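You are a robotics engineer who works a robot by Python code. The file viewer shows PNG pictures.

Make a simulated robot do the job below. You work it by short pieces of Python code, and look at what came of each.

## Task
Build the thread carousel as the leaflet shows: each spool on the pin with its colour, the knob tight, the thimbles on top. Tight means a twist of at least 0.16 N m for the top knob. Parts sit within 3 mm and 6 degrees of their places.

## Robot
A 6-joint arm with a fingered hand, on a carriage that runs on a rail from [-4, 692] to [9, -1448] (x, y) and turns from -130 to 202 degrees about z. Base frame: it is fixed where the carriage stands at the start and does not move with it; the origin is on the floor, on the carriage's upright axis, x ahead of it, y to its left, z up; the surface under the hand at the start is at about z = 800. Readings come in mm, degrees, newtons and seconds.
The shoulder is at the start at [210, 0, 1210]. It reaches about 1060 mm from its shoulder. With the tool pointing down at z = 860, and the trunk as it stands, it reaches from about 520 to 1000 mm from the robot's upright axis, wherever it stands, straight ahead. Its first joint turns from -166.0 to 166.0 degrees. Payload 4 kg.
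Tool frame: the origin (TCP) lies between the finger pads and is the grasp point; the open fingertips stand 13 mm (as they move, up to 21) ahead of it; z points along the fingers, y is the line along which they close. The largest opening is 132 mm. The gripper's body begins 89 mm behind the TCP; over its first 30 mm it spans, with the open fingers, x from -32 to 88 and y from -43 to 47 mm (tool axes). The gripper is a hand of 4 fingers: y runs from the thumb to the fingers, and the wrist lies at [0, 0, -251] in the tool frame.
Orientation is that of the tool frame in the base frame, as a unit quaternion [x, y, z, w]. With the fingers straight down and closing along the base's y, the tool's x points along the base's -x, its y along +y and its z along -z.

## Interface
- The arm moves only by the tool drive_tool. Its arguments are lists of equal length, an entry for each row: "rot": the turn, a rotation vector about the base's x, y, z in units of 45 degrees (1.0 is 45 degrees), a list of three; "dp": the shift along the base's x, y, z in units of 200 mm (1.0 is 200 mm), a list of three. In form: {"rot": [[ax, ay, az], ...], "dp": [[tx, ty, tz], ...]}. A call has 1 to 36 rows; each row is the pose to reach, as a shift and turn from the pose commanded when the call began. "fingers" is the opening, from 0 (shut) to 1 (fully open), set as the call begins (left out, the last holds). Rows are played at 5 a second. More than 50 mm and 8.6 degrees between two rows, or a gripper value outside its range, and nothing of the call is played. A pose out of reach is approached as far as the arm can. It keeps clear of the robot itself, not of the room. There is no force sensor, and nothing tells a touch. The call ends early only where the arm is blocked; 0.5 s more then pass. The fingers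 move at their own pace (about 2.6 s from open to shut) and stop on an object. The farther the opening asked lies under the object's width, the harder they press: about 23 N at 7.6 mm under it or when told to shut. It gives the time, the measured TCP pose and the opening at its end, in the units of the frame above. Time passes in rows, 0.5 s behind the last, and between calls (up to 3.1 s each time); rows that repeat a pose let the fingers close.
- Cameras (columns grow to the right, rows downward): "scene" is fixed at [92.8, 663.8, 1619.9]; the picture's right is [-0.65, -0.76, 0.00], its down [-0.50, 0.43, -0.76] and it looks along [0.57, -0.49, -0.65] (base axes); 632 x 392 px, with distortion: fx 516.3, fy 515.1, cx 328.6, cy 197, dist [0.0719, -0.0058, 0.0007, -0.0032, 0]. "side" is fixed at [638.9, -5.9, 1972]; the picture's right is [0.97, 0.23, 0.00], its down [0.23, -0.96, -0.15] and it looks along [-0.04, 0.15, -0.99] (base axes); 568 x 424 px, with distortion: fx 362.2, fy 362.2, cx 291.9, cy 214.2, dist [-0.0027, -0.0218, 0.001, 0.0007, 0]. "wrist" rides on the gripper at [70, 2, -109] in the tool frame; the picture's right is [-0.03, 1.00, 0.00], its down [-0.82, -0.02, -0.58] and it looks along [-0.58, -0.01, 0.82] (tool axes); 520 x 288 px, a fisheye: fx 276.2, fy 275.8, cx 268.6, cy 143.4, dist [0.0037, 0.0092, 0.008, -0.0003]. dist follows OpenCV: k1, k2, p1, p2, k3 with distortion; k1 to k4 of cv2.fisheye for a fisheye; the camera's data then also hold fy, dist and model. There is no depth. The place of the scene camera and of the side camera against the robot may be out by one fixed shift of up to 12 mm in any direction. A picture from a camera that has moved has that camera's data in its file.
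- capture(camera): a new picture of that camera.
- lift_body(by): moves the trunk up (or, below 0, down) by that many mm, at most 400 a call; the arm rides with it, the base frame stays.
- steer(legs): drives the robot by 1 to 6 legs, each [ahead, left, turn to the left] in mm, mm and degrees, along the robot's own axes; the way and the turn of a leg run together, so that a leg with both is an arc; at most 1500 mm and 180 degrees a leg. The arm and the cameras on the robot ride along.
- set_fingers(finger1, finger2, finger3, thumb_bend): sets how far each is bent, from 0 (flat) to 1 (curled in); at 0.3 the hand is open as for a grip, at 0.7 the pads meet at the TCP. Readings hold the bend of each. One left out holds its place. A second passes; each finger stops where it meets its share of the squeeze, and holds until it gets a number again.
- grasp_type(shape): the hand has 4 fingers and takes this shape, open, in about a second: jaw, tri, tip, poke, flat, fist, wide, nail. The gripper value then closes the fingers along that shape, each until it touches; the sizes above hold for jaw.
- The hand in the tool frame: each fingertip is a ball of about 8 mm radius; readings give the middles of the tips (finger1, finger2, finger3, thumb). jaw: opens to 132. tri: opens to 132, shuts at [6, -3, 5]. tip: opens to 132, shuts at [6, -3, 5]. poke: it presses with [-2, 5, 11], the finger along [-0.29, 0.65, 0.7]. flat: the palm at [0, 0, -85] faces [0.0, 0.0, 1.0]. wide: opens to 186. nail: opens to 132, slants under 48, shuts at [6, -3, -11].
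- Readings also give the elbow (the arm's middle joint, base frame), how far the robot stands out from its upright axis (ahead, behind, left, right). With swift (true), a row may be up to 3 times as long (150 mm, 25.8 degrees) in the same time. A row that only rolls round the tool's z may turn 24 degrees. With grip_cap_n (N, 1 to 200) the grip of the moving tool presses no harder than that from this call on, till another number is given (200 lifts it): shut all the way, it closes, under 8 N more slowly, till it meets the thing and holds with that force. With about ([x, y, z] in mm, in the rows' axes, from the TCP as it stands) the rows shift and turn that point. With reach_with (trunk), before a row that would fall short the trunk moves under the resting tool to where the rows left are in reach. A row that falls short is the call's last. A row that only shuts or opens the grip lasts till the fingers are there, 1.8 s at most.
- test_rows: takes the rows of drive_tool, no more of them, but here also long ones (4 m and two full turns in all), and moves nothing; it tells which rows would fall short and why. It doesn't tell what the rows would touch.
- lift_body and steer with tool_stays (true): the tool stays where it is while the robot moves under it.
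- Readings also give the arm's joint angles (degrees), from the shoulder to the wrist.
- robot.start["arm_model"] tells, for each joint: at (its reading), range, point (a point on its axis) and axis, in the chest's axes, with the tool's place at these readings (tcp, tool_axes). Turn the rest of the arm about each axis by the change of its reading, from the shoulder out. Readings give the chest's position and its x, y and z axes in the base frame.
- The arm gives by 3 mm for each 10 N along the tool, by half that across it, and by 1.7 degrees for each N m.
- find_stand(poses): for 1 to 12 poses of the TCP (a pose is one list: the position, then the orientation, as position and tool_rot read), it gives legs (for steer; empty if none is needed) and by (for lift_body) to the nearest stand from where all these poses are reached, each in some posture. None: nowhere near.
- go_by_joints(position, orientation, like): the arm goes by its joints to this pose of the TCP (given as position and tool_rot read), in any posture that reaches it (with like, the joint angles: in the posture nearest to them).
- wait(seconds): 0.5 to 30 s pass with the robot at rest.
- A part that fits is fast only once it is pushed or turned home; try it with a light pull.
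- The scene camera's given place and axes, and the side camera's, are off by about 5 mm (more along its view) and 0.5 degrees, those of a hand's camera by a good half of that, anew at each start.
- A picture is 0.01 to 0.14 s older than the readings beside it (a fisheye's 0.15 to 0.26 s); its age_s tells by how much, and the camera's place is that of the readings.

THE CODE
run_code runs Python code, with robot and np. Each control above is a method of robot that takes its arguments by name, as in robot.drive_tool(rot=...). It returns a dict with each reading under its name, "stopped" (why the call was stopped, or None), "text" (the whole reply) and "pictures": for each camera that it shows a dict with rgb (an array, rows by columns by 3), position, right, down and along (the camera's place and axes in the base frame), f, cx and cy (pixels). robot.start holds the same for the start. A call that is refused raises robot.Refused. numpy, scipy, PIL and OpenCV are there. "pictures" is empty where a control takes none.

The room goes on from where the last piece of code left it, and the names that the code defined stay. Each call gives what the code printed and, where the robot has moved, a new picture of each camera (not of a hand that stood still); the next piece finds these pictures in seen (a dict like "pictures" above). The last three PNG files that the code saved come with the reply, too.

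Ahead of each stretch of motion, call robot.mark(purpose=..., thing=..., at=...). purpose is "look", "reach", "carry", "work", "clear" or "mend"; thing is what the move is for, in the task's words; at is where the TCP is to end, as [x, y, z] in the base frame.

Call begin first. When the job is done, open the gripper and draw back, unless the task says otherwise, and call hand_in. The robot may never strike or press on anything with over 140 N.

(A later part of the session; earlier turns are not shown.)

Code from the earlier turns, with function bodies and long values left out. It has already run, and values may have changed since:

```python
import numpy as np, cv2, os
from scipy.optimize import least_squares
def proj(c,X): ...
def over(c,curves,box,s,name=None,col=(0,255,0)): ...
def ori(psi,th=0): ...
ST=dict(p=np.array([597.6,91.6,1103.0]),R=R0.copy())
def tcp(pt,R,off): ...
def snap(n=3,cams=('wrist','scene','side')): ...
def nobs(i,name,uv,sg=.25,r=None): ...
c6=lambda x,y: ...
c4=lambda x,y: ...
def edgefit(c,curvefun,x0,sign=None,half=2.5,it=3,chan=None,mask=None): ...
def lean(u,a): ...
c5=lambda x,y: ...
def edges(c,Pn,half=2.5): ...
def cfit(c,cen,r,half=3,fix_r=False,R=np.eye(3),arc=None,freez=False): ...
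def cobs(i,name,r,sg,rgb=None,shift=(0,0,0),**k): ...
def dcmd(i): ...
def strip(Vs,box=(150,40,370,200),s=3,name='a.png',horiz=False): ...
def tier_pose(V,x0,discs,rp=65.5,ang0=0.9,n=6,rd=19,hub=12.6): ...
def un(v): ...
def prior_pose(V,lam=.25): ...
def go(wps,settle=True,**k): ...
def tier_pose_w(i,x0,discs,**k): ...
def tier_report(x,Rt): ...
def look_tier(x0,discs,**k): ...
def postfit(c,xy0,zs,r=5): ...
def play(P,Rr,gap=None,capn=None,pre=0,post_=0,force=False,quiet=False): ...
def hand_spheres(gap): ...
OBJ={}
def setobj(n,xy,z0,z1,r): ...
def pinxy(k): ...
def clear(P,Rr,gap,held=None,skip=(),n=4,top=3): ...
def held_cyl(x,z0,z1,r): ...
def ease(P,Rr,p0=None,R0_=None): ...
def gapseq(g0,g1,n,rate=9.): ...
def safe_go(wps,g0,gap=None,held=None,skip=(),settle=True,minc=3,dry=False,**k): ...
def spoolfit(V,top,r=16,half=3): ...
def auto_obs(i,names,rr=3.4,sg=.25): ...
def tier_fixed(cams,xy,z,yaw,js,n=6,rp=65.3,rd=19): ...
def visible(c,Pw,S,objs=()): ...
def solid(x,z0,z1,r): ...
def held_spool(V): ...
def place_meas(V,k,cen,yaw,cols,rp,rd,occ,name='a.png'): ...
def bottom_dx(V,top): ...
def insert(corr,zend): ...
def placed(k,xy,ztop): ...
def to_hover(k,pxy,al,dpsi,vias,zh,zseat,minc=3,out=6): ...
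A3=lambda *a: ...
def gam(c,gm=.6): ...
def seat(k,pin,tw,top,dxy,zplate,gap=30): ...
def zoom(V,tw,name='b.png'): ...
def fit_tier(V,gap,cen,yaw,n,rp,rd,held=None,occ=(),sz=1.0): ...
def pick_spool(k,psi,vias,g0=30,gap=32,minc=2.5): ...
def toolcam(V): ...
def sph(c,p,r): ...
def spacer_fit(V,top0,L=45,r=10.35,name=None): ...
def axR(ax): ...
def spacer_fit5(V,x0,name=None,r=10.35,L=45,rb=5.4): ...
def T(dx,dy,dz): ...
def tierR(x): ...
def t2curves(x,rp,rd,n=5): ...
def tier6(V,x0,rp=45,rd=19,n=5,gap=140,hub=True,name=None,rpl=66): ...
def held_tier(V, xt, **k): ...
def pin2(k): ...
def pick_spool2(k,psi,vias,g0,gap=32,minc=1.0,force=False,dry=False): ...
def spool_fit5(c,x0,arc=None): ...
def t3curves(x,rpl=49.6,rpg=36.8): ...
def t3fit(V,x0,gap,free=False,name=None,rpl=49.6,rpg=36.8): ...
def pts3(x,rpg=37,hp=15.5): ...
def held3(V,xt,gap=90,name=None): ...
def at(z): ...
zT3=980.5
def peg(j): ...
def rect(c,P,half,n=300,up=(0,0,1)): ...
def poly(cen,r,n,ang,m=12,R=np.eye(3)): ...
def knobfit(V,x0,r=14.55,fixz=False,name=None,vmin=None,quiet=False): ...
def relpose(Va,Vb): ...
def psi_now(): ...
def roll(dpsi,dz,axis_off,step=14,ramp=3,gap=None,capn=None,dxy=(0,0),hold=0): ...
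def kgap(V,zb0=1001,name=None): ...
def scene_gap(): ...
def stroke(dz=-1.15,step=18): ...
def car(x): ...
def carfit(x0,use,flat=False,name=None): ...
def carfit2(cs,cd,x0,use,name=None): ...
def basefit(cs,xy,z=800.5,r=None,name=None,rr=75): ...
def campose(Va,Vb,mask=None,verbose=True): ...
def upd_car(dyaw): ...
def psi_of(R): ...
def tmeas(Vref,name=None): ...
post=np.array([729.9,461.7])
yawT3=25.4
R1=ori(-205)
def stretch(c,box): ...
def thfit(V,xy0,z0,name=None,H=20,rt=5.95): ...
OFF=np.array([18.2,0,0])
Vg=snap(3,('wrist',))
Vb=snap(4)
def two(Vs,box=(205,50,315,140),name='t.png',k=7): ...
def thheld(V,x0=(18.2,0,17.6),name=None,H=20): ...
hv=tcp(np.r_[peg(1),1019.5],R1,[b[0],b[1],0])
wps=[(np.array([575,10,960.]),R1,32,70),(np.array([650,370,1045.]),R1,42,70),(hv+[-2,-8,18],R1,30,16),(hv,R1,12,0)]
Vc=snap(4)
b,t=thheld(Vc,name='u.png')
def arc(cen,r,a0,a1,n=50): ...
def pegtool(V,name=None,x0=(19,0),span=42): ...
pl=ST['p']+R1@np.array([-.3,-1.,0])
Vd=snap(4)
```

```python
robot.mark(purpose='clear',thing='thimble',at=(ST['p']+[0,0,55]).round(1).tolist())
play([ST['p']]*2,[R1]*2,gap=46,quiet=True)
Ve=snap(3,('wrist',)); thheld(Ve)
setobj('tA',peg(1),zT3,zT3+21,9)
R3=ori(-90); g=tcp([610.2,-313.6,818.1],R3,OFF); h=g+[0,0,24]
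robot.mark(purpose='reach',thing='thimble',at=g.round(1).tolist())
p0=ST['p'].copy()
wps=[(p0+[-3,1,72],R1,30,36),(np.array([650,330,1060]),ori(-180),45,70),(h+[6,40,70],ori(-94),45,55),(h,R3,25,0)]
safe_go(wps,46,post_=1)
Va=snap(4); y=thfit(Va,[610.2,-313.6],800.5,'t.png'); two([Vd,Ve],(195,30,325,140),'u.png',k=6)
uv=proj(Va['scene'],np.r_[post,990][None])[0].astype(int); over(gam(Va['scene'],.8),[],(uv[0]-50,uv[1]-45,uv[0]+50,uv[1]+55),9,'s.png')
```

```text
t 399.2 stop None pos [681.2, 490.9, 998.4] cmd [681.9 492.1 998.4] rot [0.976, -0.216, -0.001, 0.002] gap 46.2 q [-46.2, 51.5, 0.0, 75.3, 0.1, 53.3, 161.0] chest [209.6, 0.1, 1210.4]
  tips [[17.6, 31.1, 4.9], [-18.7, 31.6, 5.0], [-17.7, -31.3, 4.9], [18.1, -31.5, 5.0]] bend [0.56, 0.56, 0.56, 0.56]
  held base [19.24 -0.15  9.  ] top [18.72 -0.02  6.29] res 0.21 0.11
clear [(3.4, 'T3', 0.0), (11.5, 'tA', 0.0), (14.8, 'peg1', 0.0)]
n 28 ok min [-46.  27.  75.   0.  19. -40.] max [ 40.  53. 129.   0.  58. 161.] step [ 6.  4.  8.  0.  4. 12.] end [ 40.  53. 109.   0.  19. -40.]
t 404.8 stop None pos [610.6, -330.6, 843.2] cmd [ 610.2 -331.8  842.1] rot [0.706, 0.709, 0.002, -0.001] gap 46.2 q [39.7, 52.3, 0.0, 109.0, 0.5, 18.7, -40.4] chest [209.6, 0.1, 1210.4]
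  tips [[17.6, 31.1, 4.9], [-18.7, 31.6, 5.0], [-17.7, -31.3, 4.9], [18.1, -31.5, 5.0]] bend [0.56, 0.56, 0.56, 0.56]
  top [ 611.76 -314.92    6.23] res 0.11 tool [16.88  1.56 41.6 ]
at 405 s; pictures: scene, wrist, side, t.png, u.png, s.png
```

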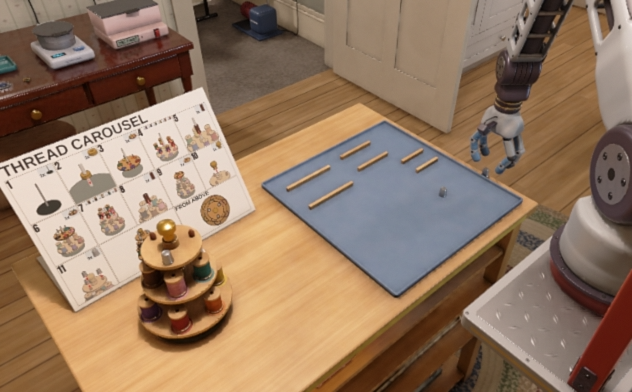

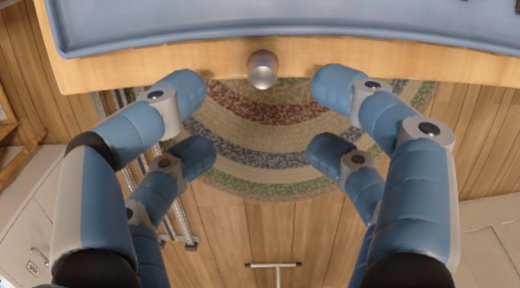

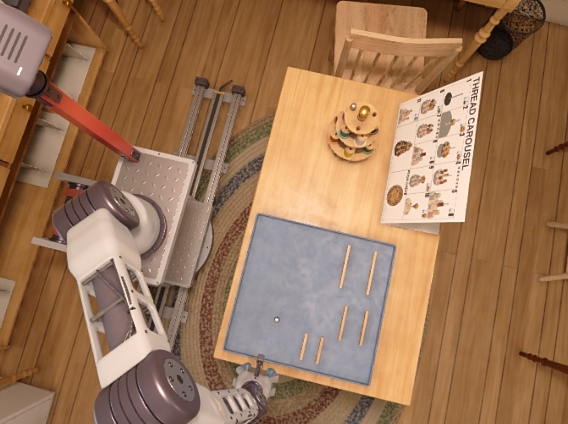

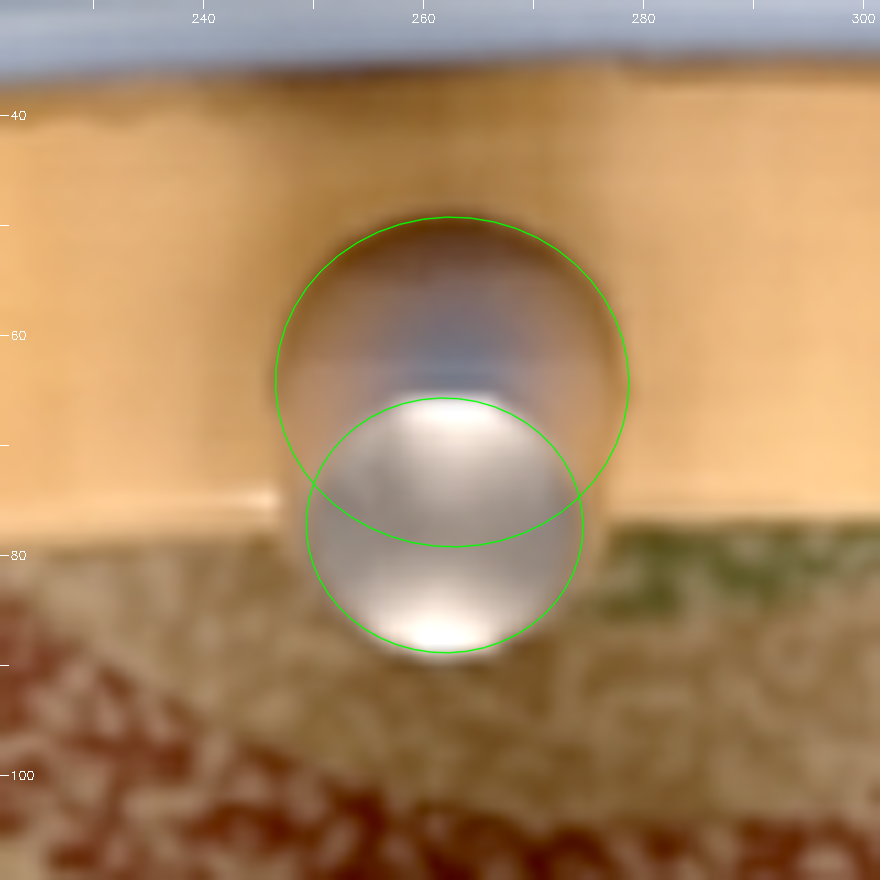

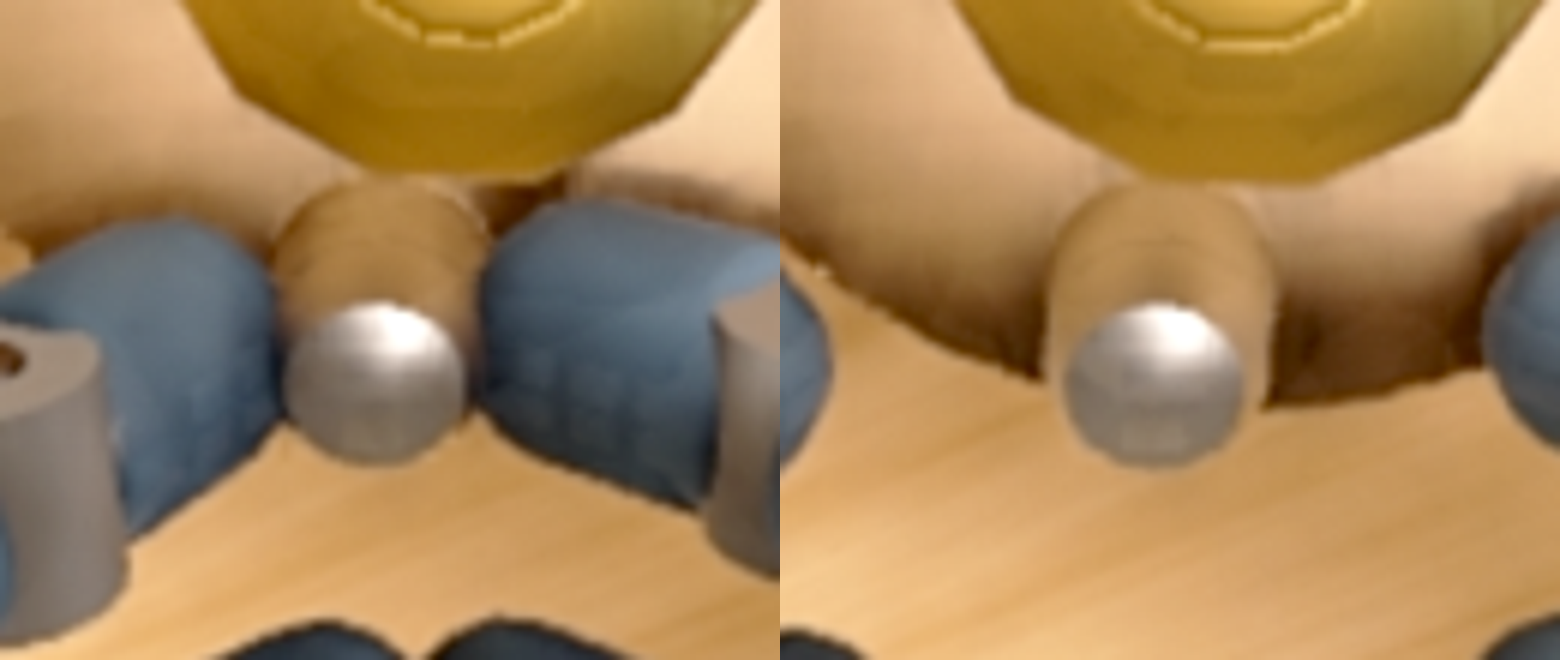

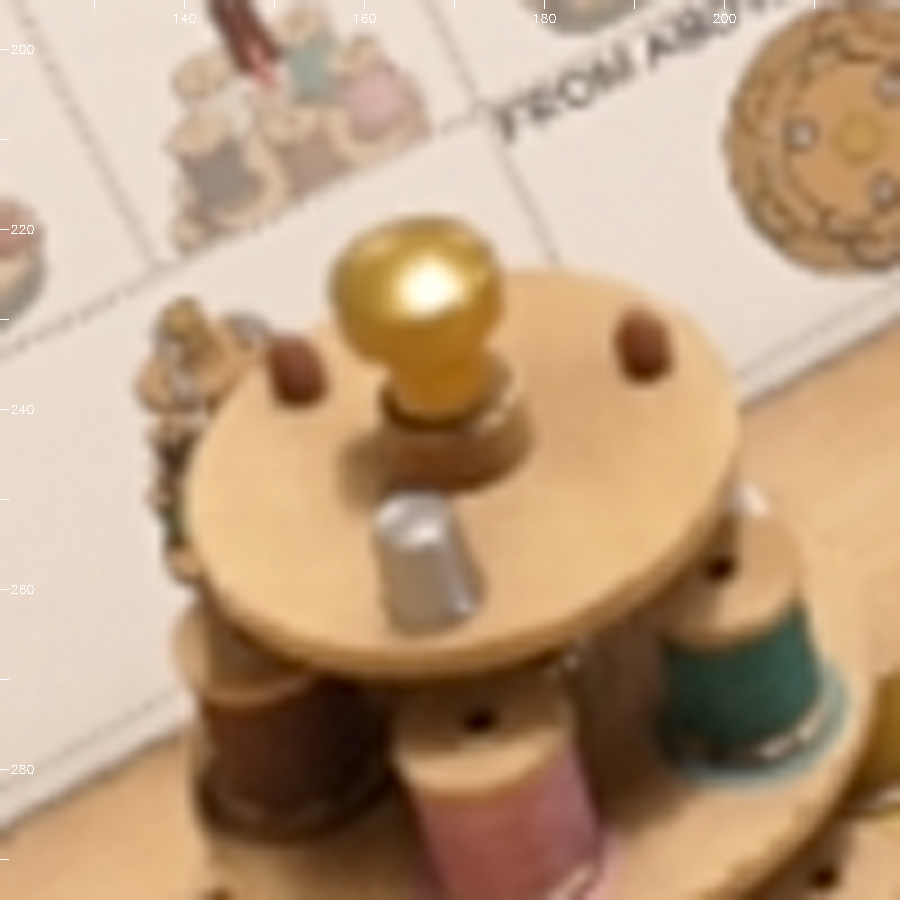

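```python
g=tcp([y[0],y[1],818.1],R3,OFF)
go([(g+[0,0,13],R3,12,6),(g,R3,12,0)],gap=30,post_=1)
Vp=snap(3,('wrist',)); b,t=thheld(Vp)
if abs(t[0]-18.2)>0.9 or abs(t[1])>1.2:
    print('off centre; not closing')
else:
    d=R3@np.array([t[0]-18.2,t[1],0]); g=g+d*.8
    play([g]*10,[R3]*10,gap=0,capn=12)
    Vg=snap(3,('wrist',)); b,t=thheld(Vg)
    robot.mark(purpose='carry',thing='thimble',at=tcp(np.r_[peg(2),998.4],ori(-94.6),OFF).round(1).tolist())
    go([(g+[0,3,24],R3,9,0)])
    Vb=snap(4); b,t=thheld(Vb); two([Vg,Vb])
```

```text
n 5 ok min [ 40.  53. 107.   0.  17. -40.] max [ 40.  56. 108.   0.  18. -40.] step [0. 1. 1. 0. 1. 1.] end [ 40.  56. 107.   0.  17. -40.]
t 406.0 stop None pos [612.5, -333.8, 819.3] cmd [ 611.8 -333.1  818.1] rot [0.706, 0.709, 0.003, 0.0] gap 28.0 q [39.7, 55.5, 0.0, 107.1, 0.5, 17.3, -40.4] chest [209.6, 0.1, 1210.4]
  tips [[17.8, 22.3, 5.4], [-17.9, 21.8, 4.9], [-17.8, -20.8, 5.2], [18.1, -21.7, 5.2]] bend [0.62, 0.62, 0.62, 0.62]
  held base [18.22 -1.14  9.  ] top [19.64 -1.66  6.27] res 0.32 0.1
off centre; not closing
at 406 s; pictures: scene, wrist, side
```

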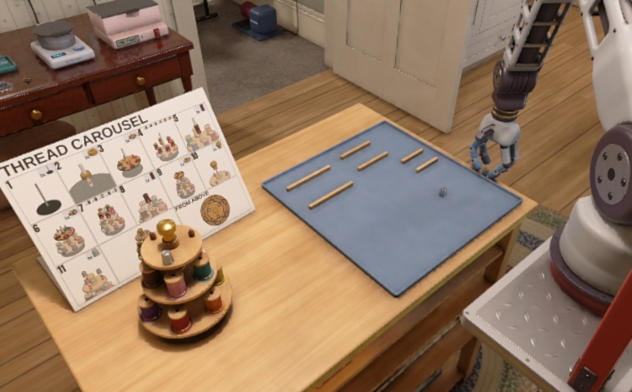

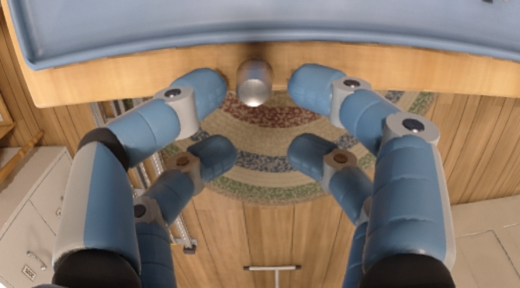

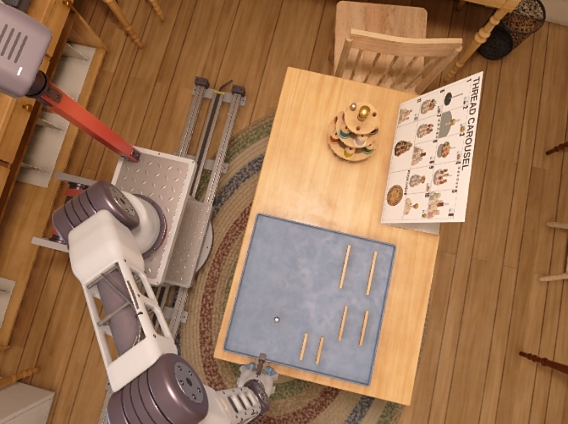

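```python
g=g+R3@np.array([1.1,-1.5,0])
play([g]*11,[R3]*11,gap=0,capn=12)
Vg=snap(3,('wrist',)); b,t=thheld(Vg)
if abs(t[0]-18.3)<1.5:
    robot.mark(purpose='carry',thing='thimble',at=tcp(np.r_[peg(2),998.4],ori(-94.6),OFF).round(1).tolist())
    go([(g+[0,4,24],R3,9,0)])
    Vb=snap(4); b,t=thheld(Vb); two([Vg,Vb])
else: two([Vp,Vg])
```

```text
n 11 ok min [ 40.  55. 108.   0.  17. -40.] max [ 40.  55. 108.   0.  17. -40.] step [0. 0. 0. 0. 0. 1.] end [ 40.  55. 108.   0.  17. -40.]
t 408.3 stop None pos [610.3, -331.7, 820.3] cmd [ 610.3 -332.   818.1] rot [0.706, 0.709, 0.003, 0.0] gap 6.4 q [39.7, 55.4, 0.0, 107.7, 0.5, 16.8, -40.4] chest [209.6, 0.1, 1210.4]
  tips [[18.0, 16.2, 5.0], [-17.4, 4.9, 4.5], [-18.1, -4.4, 4.4], [17.7, -10.3, 5.1]] bend [0.66, 0.71, 0.71, 0.68]
  held base [17.6   2.53  9.  ] top [17.39  2.43  6.26] res 0.19 0.07
n 4 ok min [ 39.  52. 108.   0.  17. -40.] max [ 40.  54. 109.   0.  18. -39.] step [0. 1. 1. 0. 1. 1.] end [ 39.  52. 109.   0.  18. -39.]
t 409.4 stop None pos [609.7, -326.5, 841.7] cmd [ 610.3 -328.   842.1] rot [0.706, 0.709, 0.003, 0.0] gap 6.4 q [39.3, 52.4, 0.0, 109.3, 0.5, 18.3, -39.9] chest [209.6, 0.2, 1210.4]
  tips [[18.0, 16.2, 5.0], [-17.4, 4.9, 4.5], [-18.1, -4.4, 4.4], [17.7, -10.3, 5.1]] bend [0.66, 0.71, 0.71, 0.68]
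  held base [17.99  2.47  9.  ] top [17.39  2.4   6.27] res 0.17 0.08
at 409 s; pictures: scene, wrist, side, t.png
```

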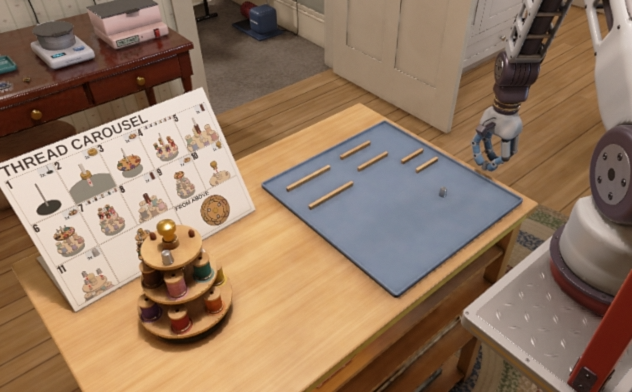

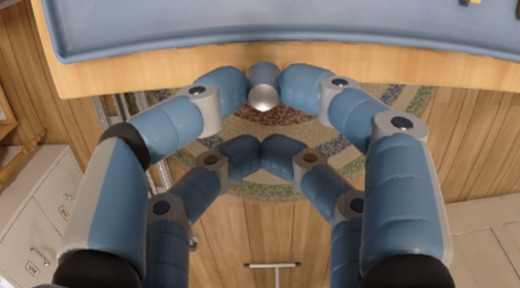

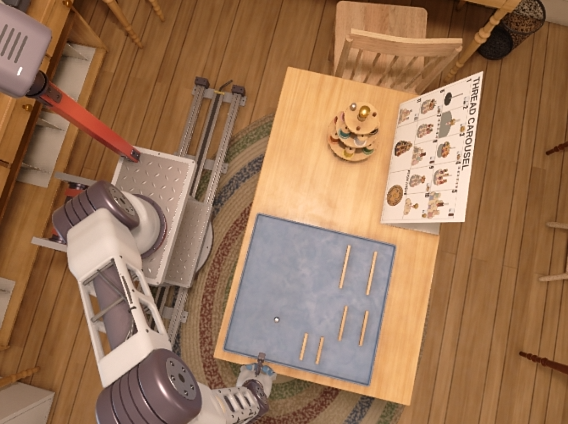

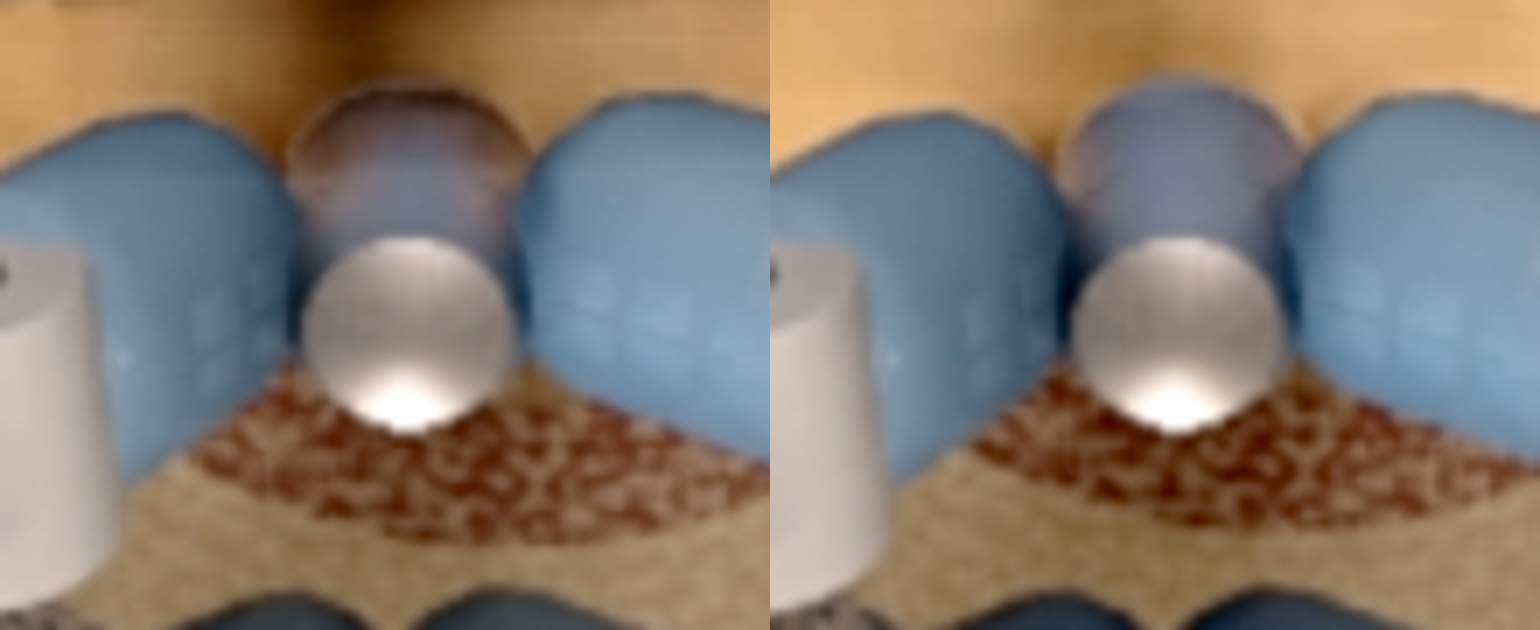

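```python
TH3=OBJ.pop('th3'); R3b=ori(-94.6)
hv=tcp(np.r_[peg(2),1019.5],R3b,[17.7,2.45,0]); print(hv)
wps=[(np.array([620,-275,915.]),R3,32,55),(np.array([708,290,1042.]),R3b,44,70),(hv+[-1,-8,18],R3b,30,16),(hv,R3b,12,0)]
safe_go(wps,12,held=held_cyl(17.7,-2.4,17.6,9),post_=2)
Vc=snap(4); b,t=thheld(Vc,(17.7,2.4,17.6),name='u.png'); p,k,q=pegtool(Vc,'t.png',(17.7,2.4))
```

```text
[ 723.05  407.07 1019.5 ]
clear [(6.4, 'peg2', 24.0), (13.8, 'knob', 24.0), (16.9, 'T3hub', 24.0)]
n 26 ok min [-38.  31.  82.   0.  19. -39.] max [ 39.  51. 124.   0.  52.  43.] step [6. 4. 5. 0. 3. 6.] end [-38.  47.  82.   0.  52.  43.]
t 414.7 stop None pos [722.0, 405.3, 1018.3] cmd [ 723.   407.1 1019.5] rot [0.734, 0.679, -0.001, 0.001] gap 7.0 q [-38.4, 46.5, 0.0, 81.7, -0.1, 51.9, 42.9] chest [209.6, 0.1, 1210.4]
  tips [[17.7, 15.6, 4.2], [-17.4, 4.9, 4.5], [-18.1, -4.4, 4.4], [17.7, -10.3, 5.1]] bend [0.66, 0.71, 0.71, 0.67]
  held base [18.17  2.46  9.  ] top [17.15  2.21  6.17] res 0.25 0.24
  peg foot [18.91  3.22] knob [56.19  2.9 ] plate [56.32  2.22] expected axis [55.    2.45] r 37.28
at 415 s; pictures: scene, wrist, side, u.png, t.png
```

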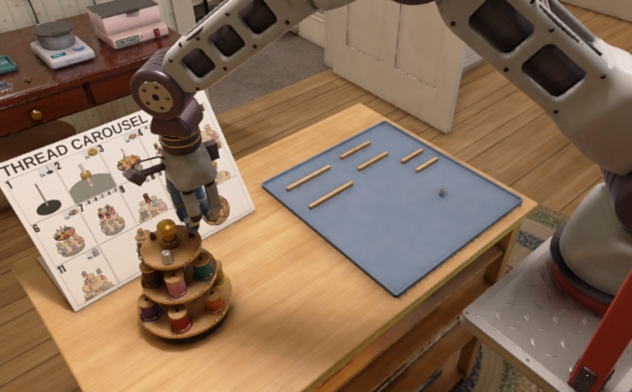

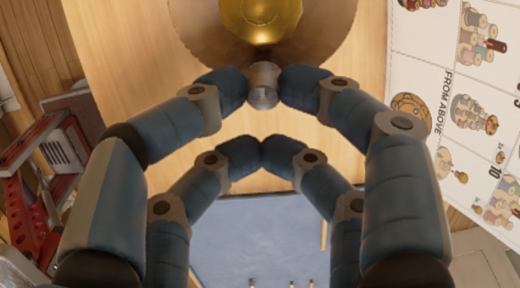

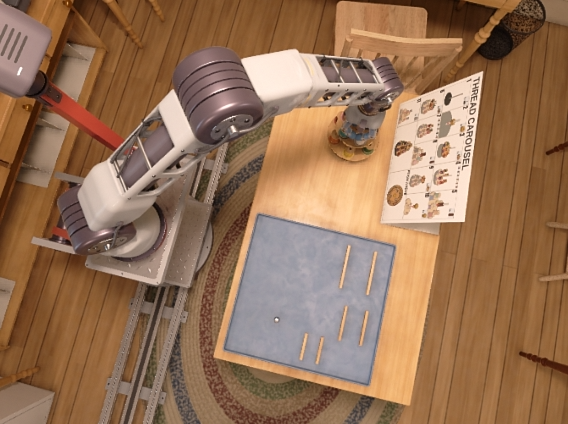

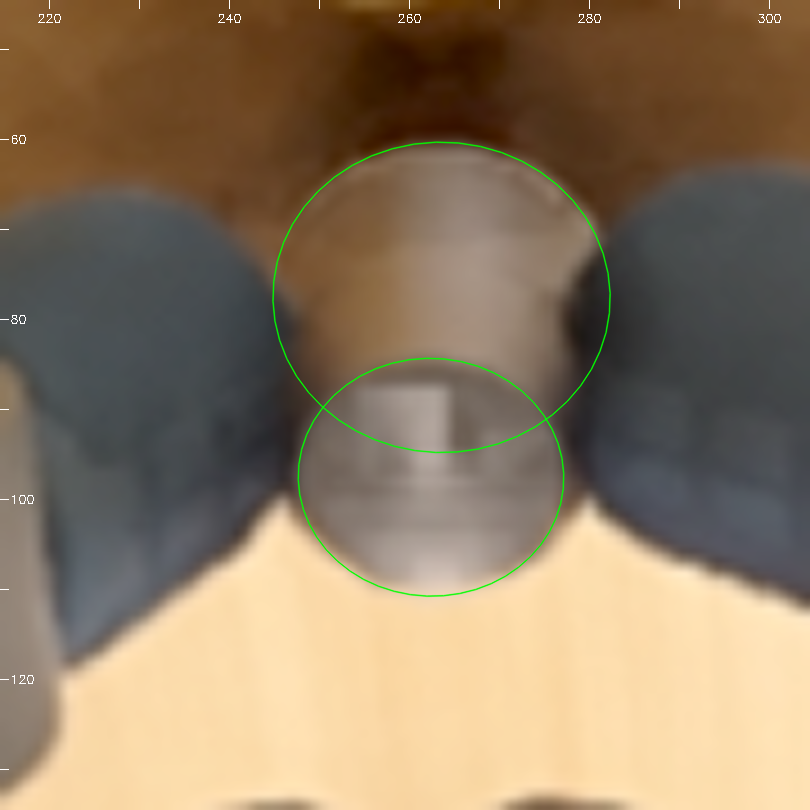

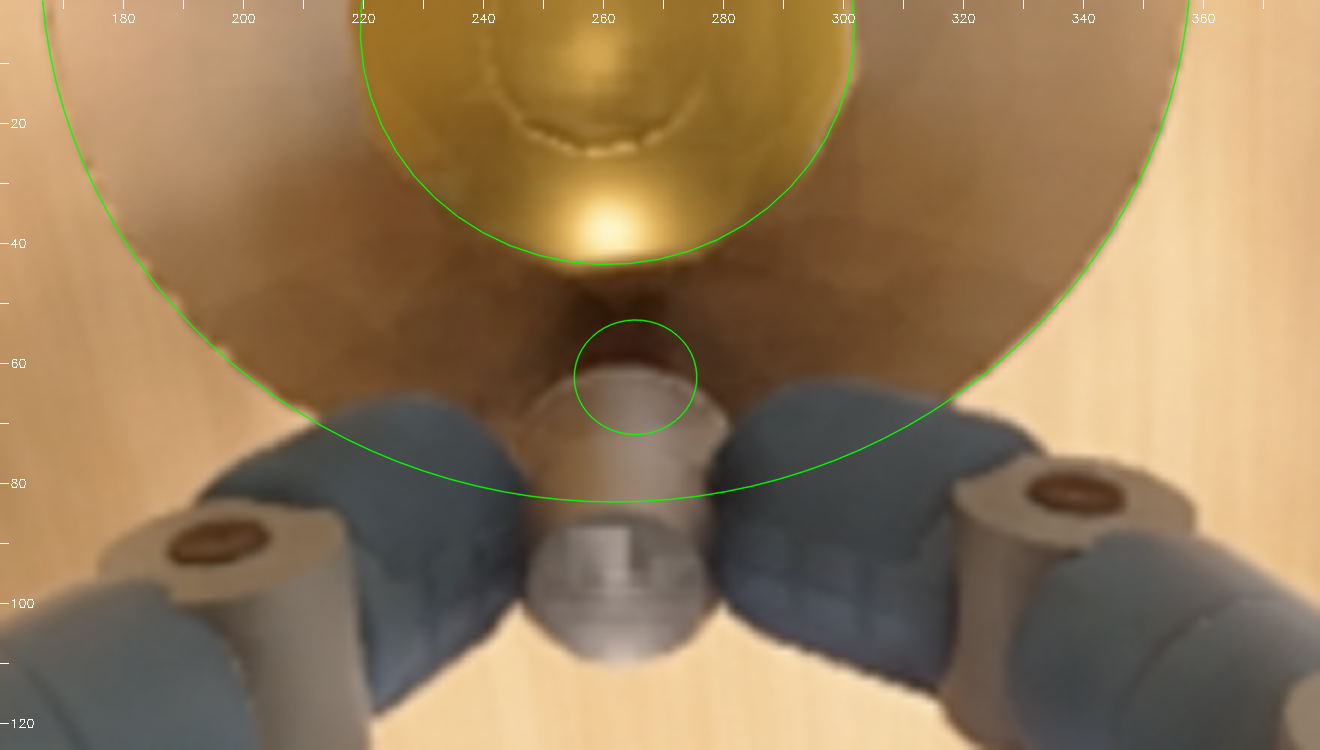

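```python
pl=ST['p']+R3b@np.array([.9,-.3,0]); pl[2]=998.5
go([(pl+[0,0,15],R3b,8,3),(pl,R3b,6,0)],post_=1)
Vd=snap(4); b2,t2=thheld(Vd,(17.7,2.4,17.6)); two([Vc,Vd],(195,30,325,140),k=6)
```

```text
n 6 ok min [-39.  47.  82.   0.  50.  43.] max [-39.  48.  82.   0.  51.  43.] step [0. 0. 0. 0. 1. 0.] end [-39.  48.  82.   0.  50.  43.]
t 416.0 stop None pos [723.3, 407.8, 999.3] cmd [722.8 408.  998.5] rot [0.734, 0.679, -0.001, 0.001] gap 7.0 q [-38.5, 48.3, 0.0, 81.9, -0.1, 49.9, 43.0] chest [209.6, 0.1, 1210.4]
  tips [[17.7, 15.6, 4.2], [-17.4, 4.9, 4.5], [-18.1, -4.4, 4.4], [17.7, -10.3, 5.1]] bend [0.66, 0.71, 0.71, 0.67]
  held base [16.01  2.75  9.  ] top [16.93  2.23  6.19] res 0.22 0.2
at 416 s; pictures: scene, wrist, side, t.png
```

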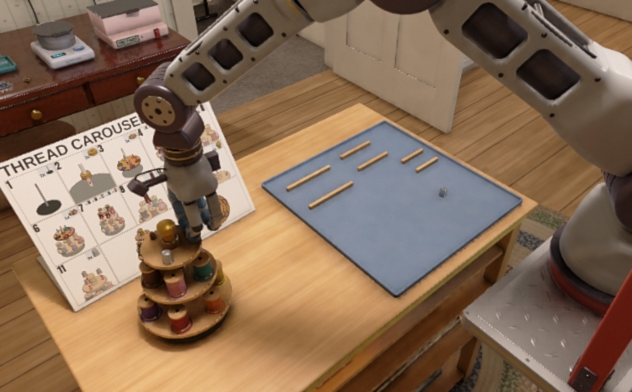

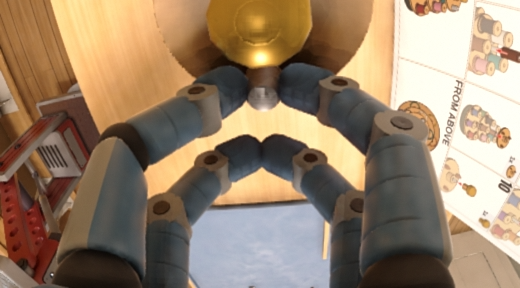

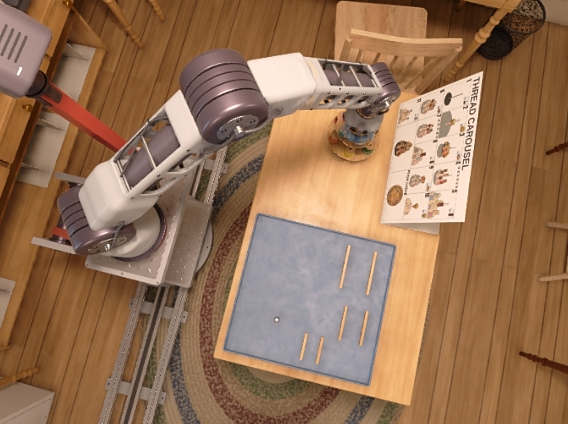

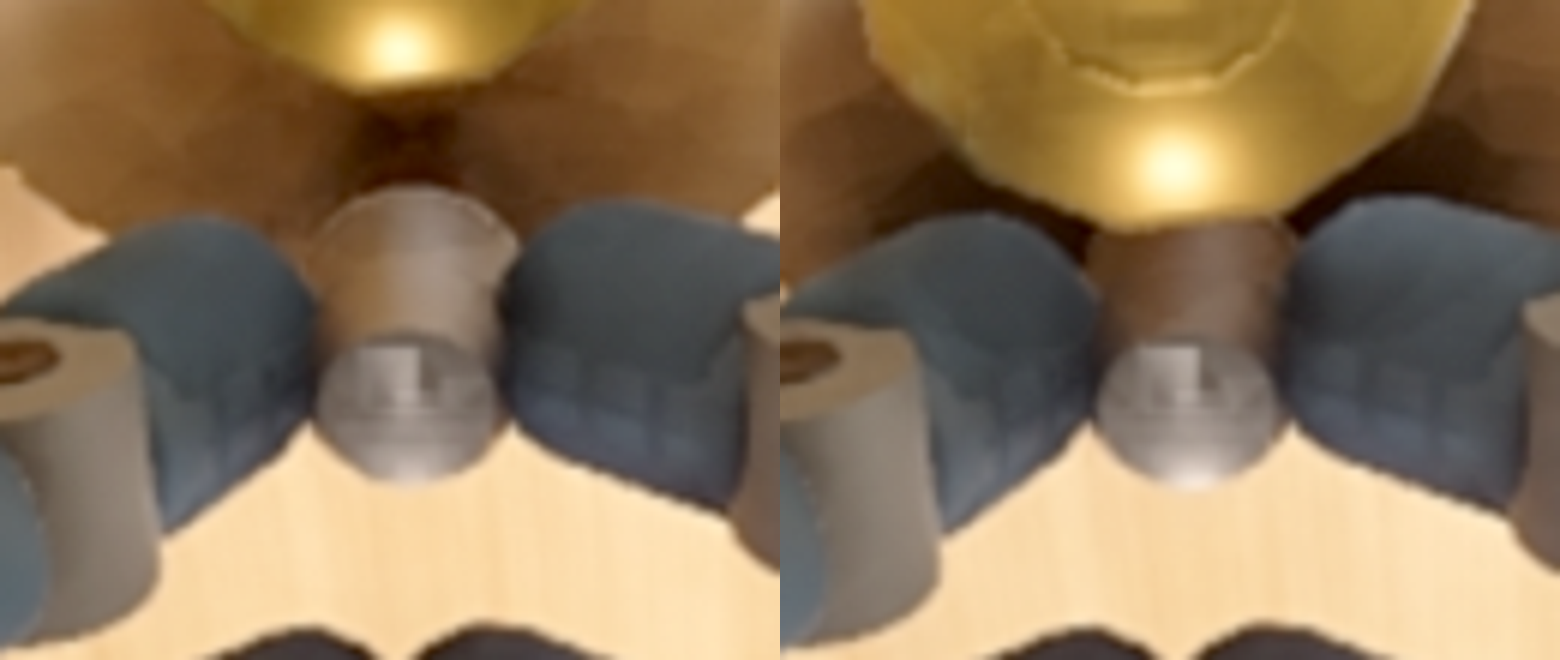

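```python
robot.mark(purpose='clear',thing='thimble',at=(ST['p']+[0,0,55]).round(1).tolist())
play([ST['p']]*2,[R3b]*2,gap=46,quiet=True)
Ve=snap(3,('wrist',)); thheld(Ve,(17.7,2.4,17.6))
setobj('tB',peg(2),zT3,zT3+21,9)
R2=ori(-30); g=tcp([626.1,-165.4,823.6],R2,OFF); h=g+[0,0,22]
robot.mark(purpose='reach',thing='thimble',at=g.round(1).tolist())
p0=ST['p'].copy()
wps=[(p0+[-1,-6,62],R3b,30,34),(np.array([700,270,1040]),ori(-76),45,60),(h+[4,25,65],ori(-32),45,50),(h,R2,22,0)]
safe_go(wps,46,post_=2,minc=2.5)
Va=snap(4); y=thfit(Va,[626.1,-165.4],806,'t.png'); two([Vd,Ve],(195,30,325,140),'u.png',k=6)
uv=proj(Va['scene'],np.r_[post,990][None])[0].astype(int); over(gam(Va['scene'],.8),[],(uv[0]-50,uv[1]-45,uv[0]+50,uv[1]+55),9,'s.png')
```

```text
t 417.9 stop None pos [723.3, 407.7, 999.3] cmd [722.8 408.  998.5] rot [0.734, 0.679, -0.001, 0.001] gap 46.8 q [-38.5, 48.3, 0.0, 81.9, -0.1, 49.9, 43.0] chest [209.6, 0.1, 1210.4]
  tips [[18.2, 32.0, 4.1], [-18.3, 30.4, 5.1], [-17.7, -31.4, 4.6], [18.4, -30.9, 4.9]] bend [0.55, 0.56, 0.56, 0.56]
  held base [16.52  3.18  9.  ] top [17.17  2.11  6.15] res 0.34 0.15
clear [(3.5, 'T3', 0.0), (9.7, 'tB', 0.8), (13.1, 'peg2', 0.2)]
n 23 ok min [-38.  32.  82.   0.  12. -82.] max [ 22.  49. 123.   0.  53.  43.] step [ 5.  3.  7.  0.  4. 10.] end [ 22.  49. 119.   0.  12. -82.]
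t 422.9 stop None pos [642.9, -175.8, 845.3] cmd [ 641.9 -174.5  845.6] rot [0.263, 0.965, 0.001, 0.001] gap 46.5 q [22.2, 49.4, 0.0, 118.7, 0.8, 11.7, -82.8] chest [209.7, 0.1, 1210.4]
  tips [[18.0, 30.4, 5.0], [-18.3, 30.4, 5.1], [-17.7, -31.4, 4.6], [18.4, -30.9, 4.9]] bend [0.56, 0.56, 0.56, 0.56]
  top [ 626.77 -166.33    6.38] res 0.16 tool [17.15 -0.47 39.6 ]
at 423 s; pictures: scene, wrist, side, t.png, u.png, s.png
```

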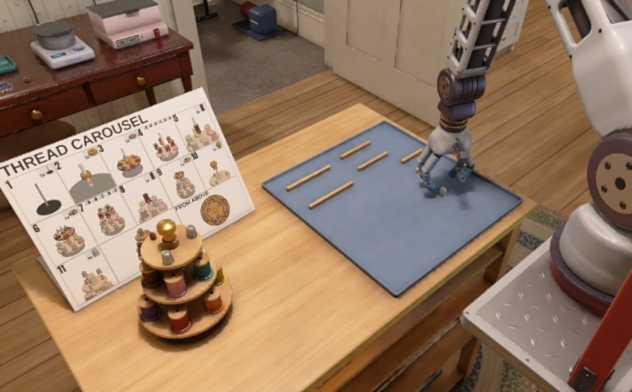

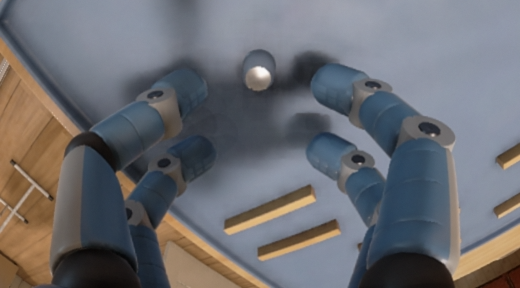

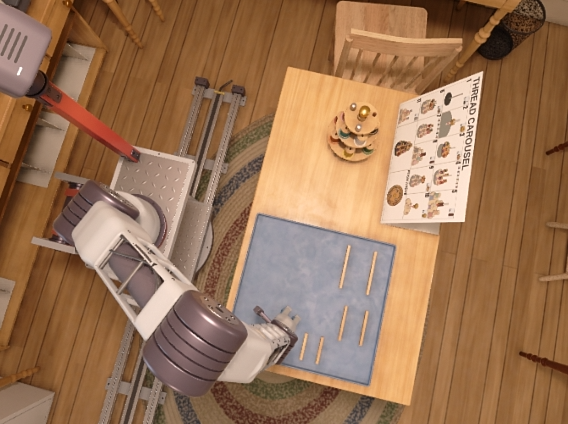

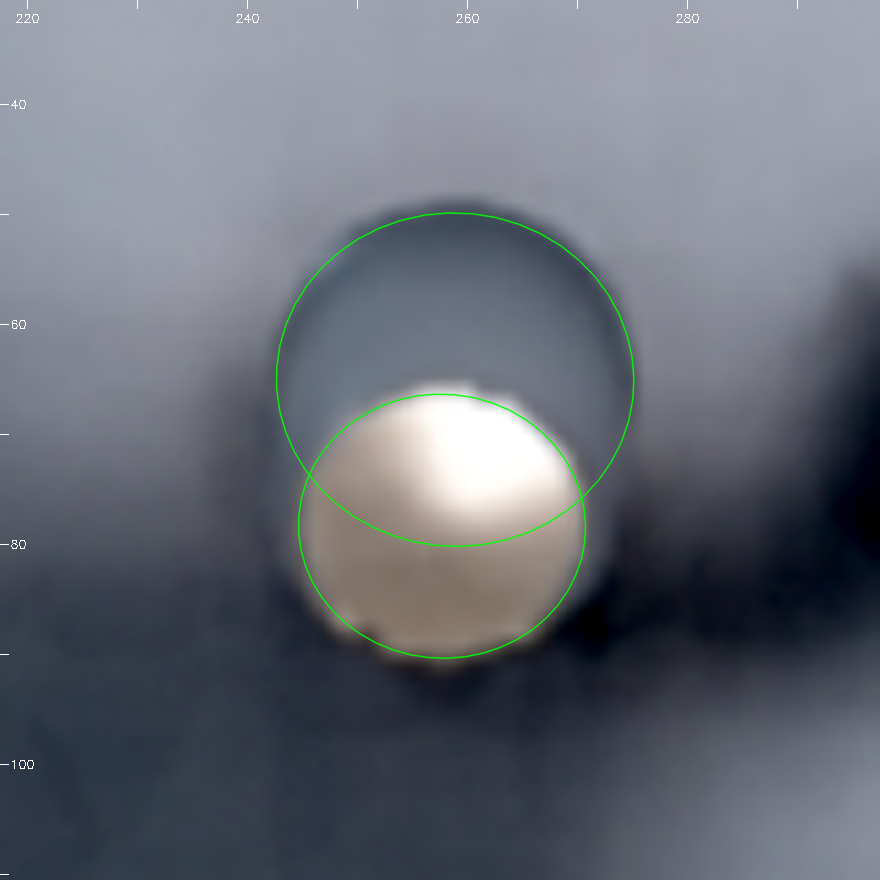

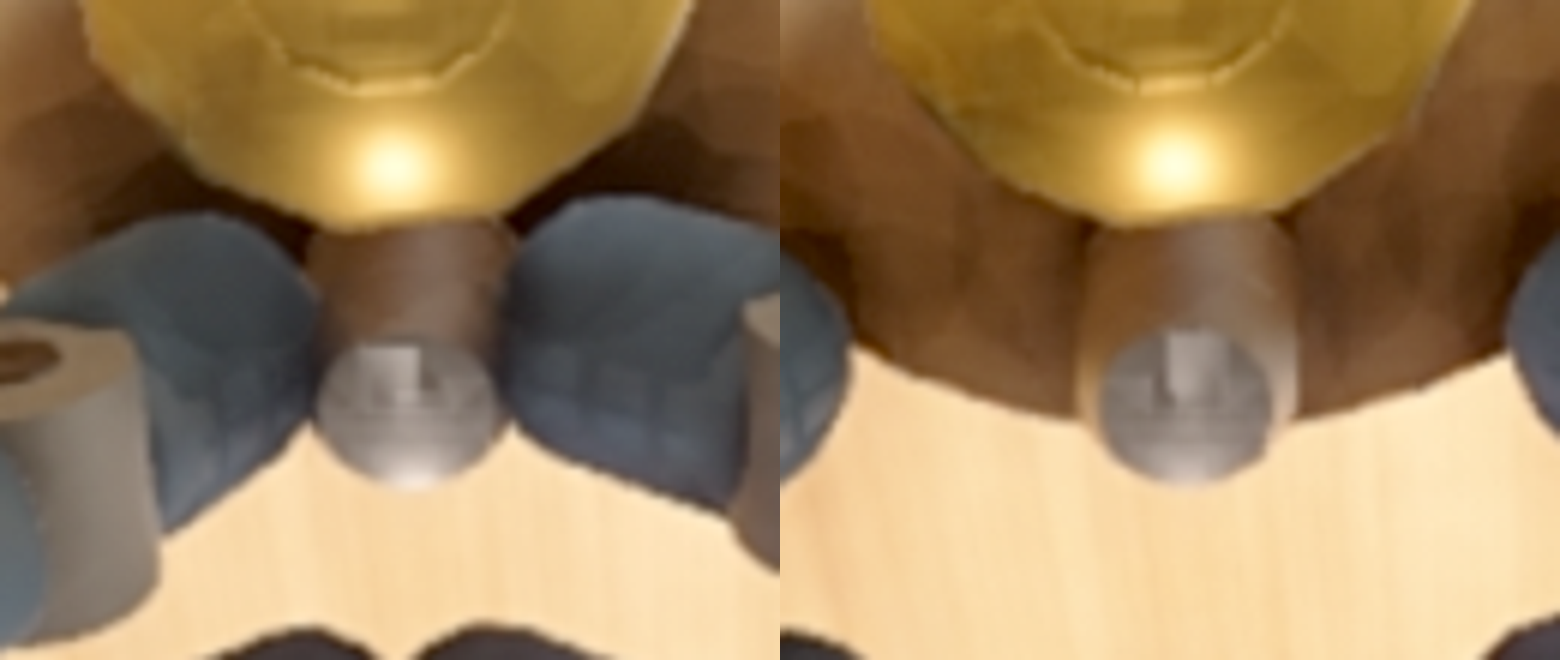

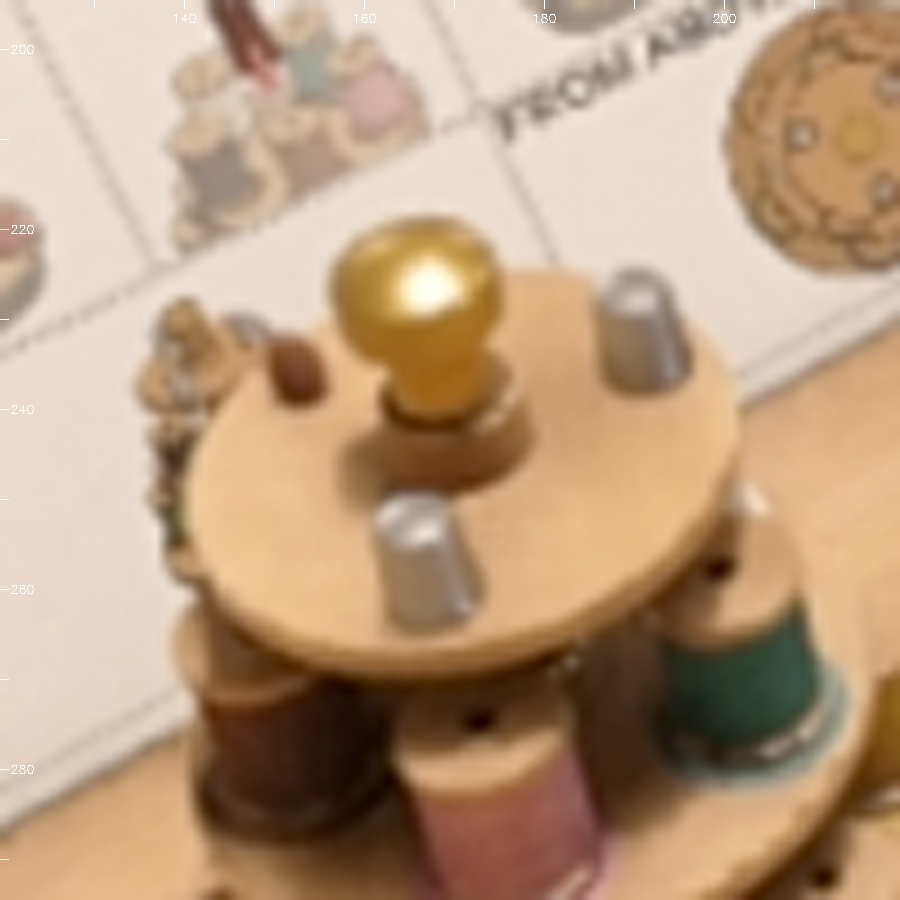

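```python
g=ST['p']+R2@np.array([-.75,-.4,0]); g[2]=823.6
go([(g,R2,12,0)],gap=30,post_=1)
Vp=snap(3,('wrist',)); b,t=thheld(Vp)
e=np.array([t[0]-18.0,t[1],0])
if np.abs(e).max()>3: print('off centre; not closing')
else:
    if abs(e[0])>.8: g=g+R2@(e*.5)
    play([g]*10,[R2]*10,gap=0,capn=12)
    Vg=snap(3,('wrist',)); b,t=thheld(Vg,(t[0],t[1],17.6))
    if abs(t[0]-18.1)<1.6:
        robot.mark(purpose='carry',thing='thimble',at=tcp(np.r_[peg(0),998.4],ori(25.4),OFF).round(1).tolist())
        go([(g+[1,4,24],R2,9,0)])
        Vb=snap(4); b,t=thheld(Vb,(t[0],t[1],17.6)); two([Vg,Vb])
    else: two([Vp,Vg])
```

```text
n 5 ok min [ 22.  50. 117.   0.  10. -82.] max [ 22.  52. 118.   0.  11. -82.] step [0. 1. 0. 1. 1. 1.] end [ 22.  52. 117.   0.  10. -82.]
t 424.3 stop None pos [641.9, -175.8, 824.5] cmd [ 642.3 -175.2  823.6] rot [0.263, 0.965, 0.001, 0.001] gap 28.5 q [22.2, 52.2, 0.0, 117.7, 1.0, 9.9, -82.9] chest [209.6, 0.1, 1210.4]
  tips [[17.6, 20.8, 5.1], [-18.4, 21.1, 3.6], [-17.2, -21.1, 5.0], [17.5, -22.4, 4.3]] bend [0.63, 0.63, 0.62, 0.61]
  held base [18.99 -1.2   9.  ] top [18.41 -1.21  6.34] res 0.08 0.23
n 10 ok min [ 22.  52. 117.   0.  10. -82.] max [ 22.  52. 117.   0.  10. -82.] step [0. 0. 0. 1. 0. 1.] end [ 22.  52. 117.   0.  10. -82.]
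t 427.1 stop None pos [642.0, -175.8, 824.5] cmd [ 642.3 -175.2  823.6] rot [0.263, 0.965, 0.001, 0.001] gap 7.4 q [22.2, 52.2, 0.0, 117.7, 1.0, 9.9, -82.9] chest [209.6, 0.1, 1210.4]
  tips [[17.7, 14.1, 4.7], [-18.3, 3.7, 4.1], [-18.6, -6.4, 4.1], [17.7, -11.8, 4.6]] bend [0.67, 0.72, 0.71, 0.67]
  held base [17.78  0.82  9.  ] top [17.17  0.59  6.35] res 0.33 0.2
n 4 ok min [ 22.  49. 118.   0.  11. -82.] max [ 22.  51. 119.   0.  12. -82.] step [0. 1. 0. 1. 1. 1.] end [ 22.  49. 119.   0.  12. -82.]
t 428.2 stop None pos [644.5, -170.8, 848.0] cmd [ 643.3 -171.2  847.6] rot [0.263, 0.965, 0.001, 0.001] gap 7.4 q [21.6, 49.0, 0.0, 118.7, 0.8, 12.0, -82.1] chest [209.6, 0.1, 1210.4]
  tips [[17.7, 14.1, 4.7], [-18.3, 3.7, 4.1], [-18.6, -6.4, 4.1], [17.7, -11.8, 4.6]] bend [0.67, 0.72, 0.71, 0.67]
  held base [18.07  0.69  9.  ] top [17.24  0.54  6.3 ] res 0.13 0.2
at 428 s; pictures: scene, wrist, side, t.png
```

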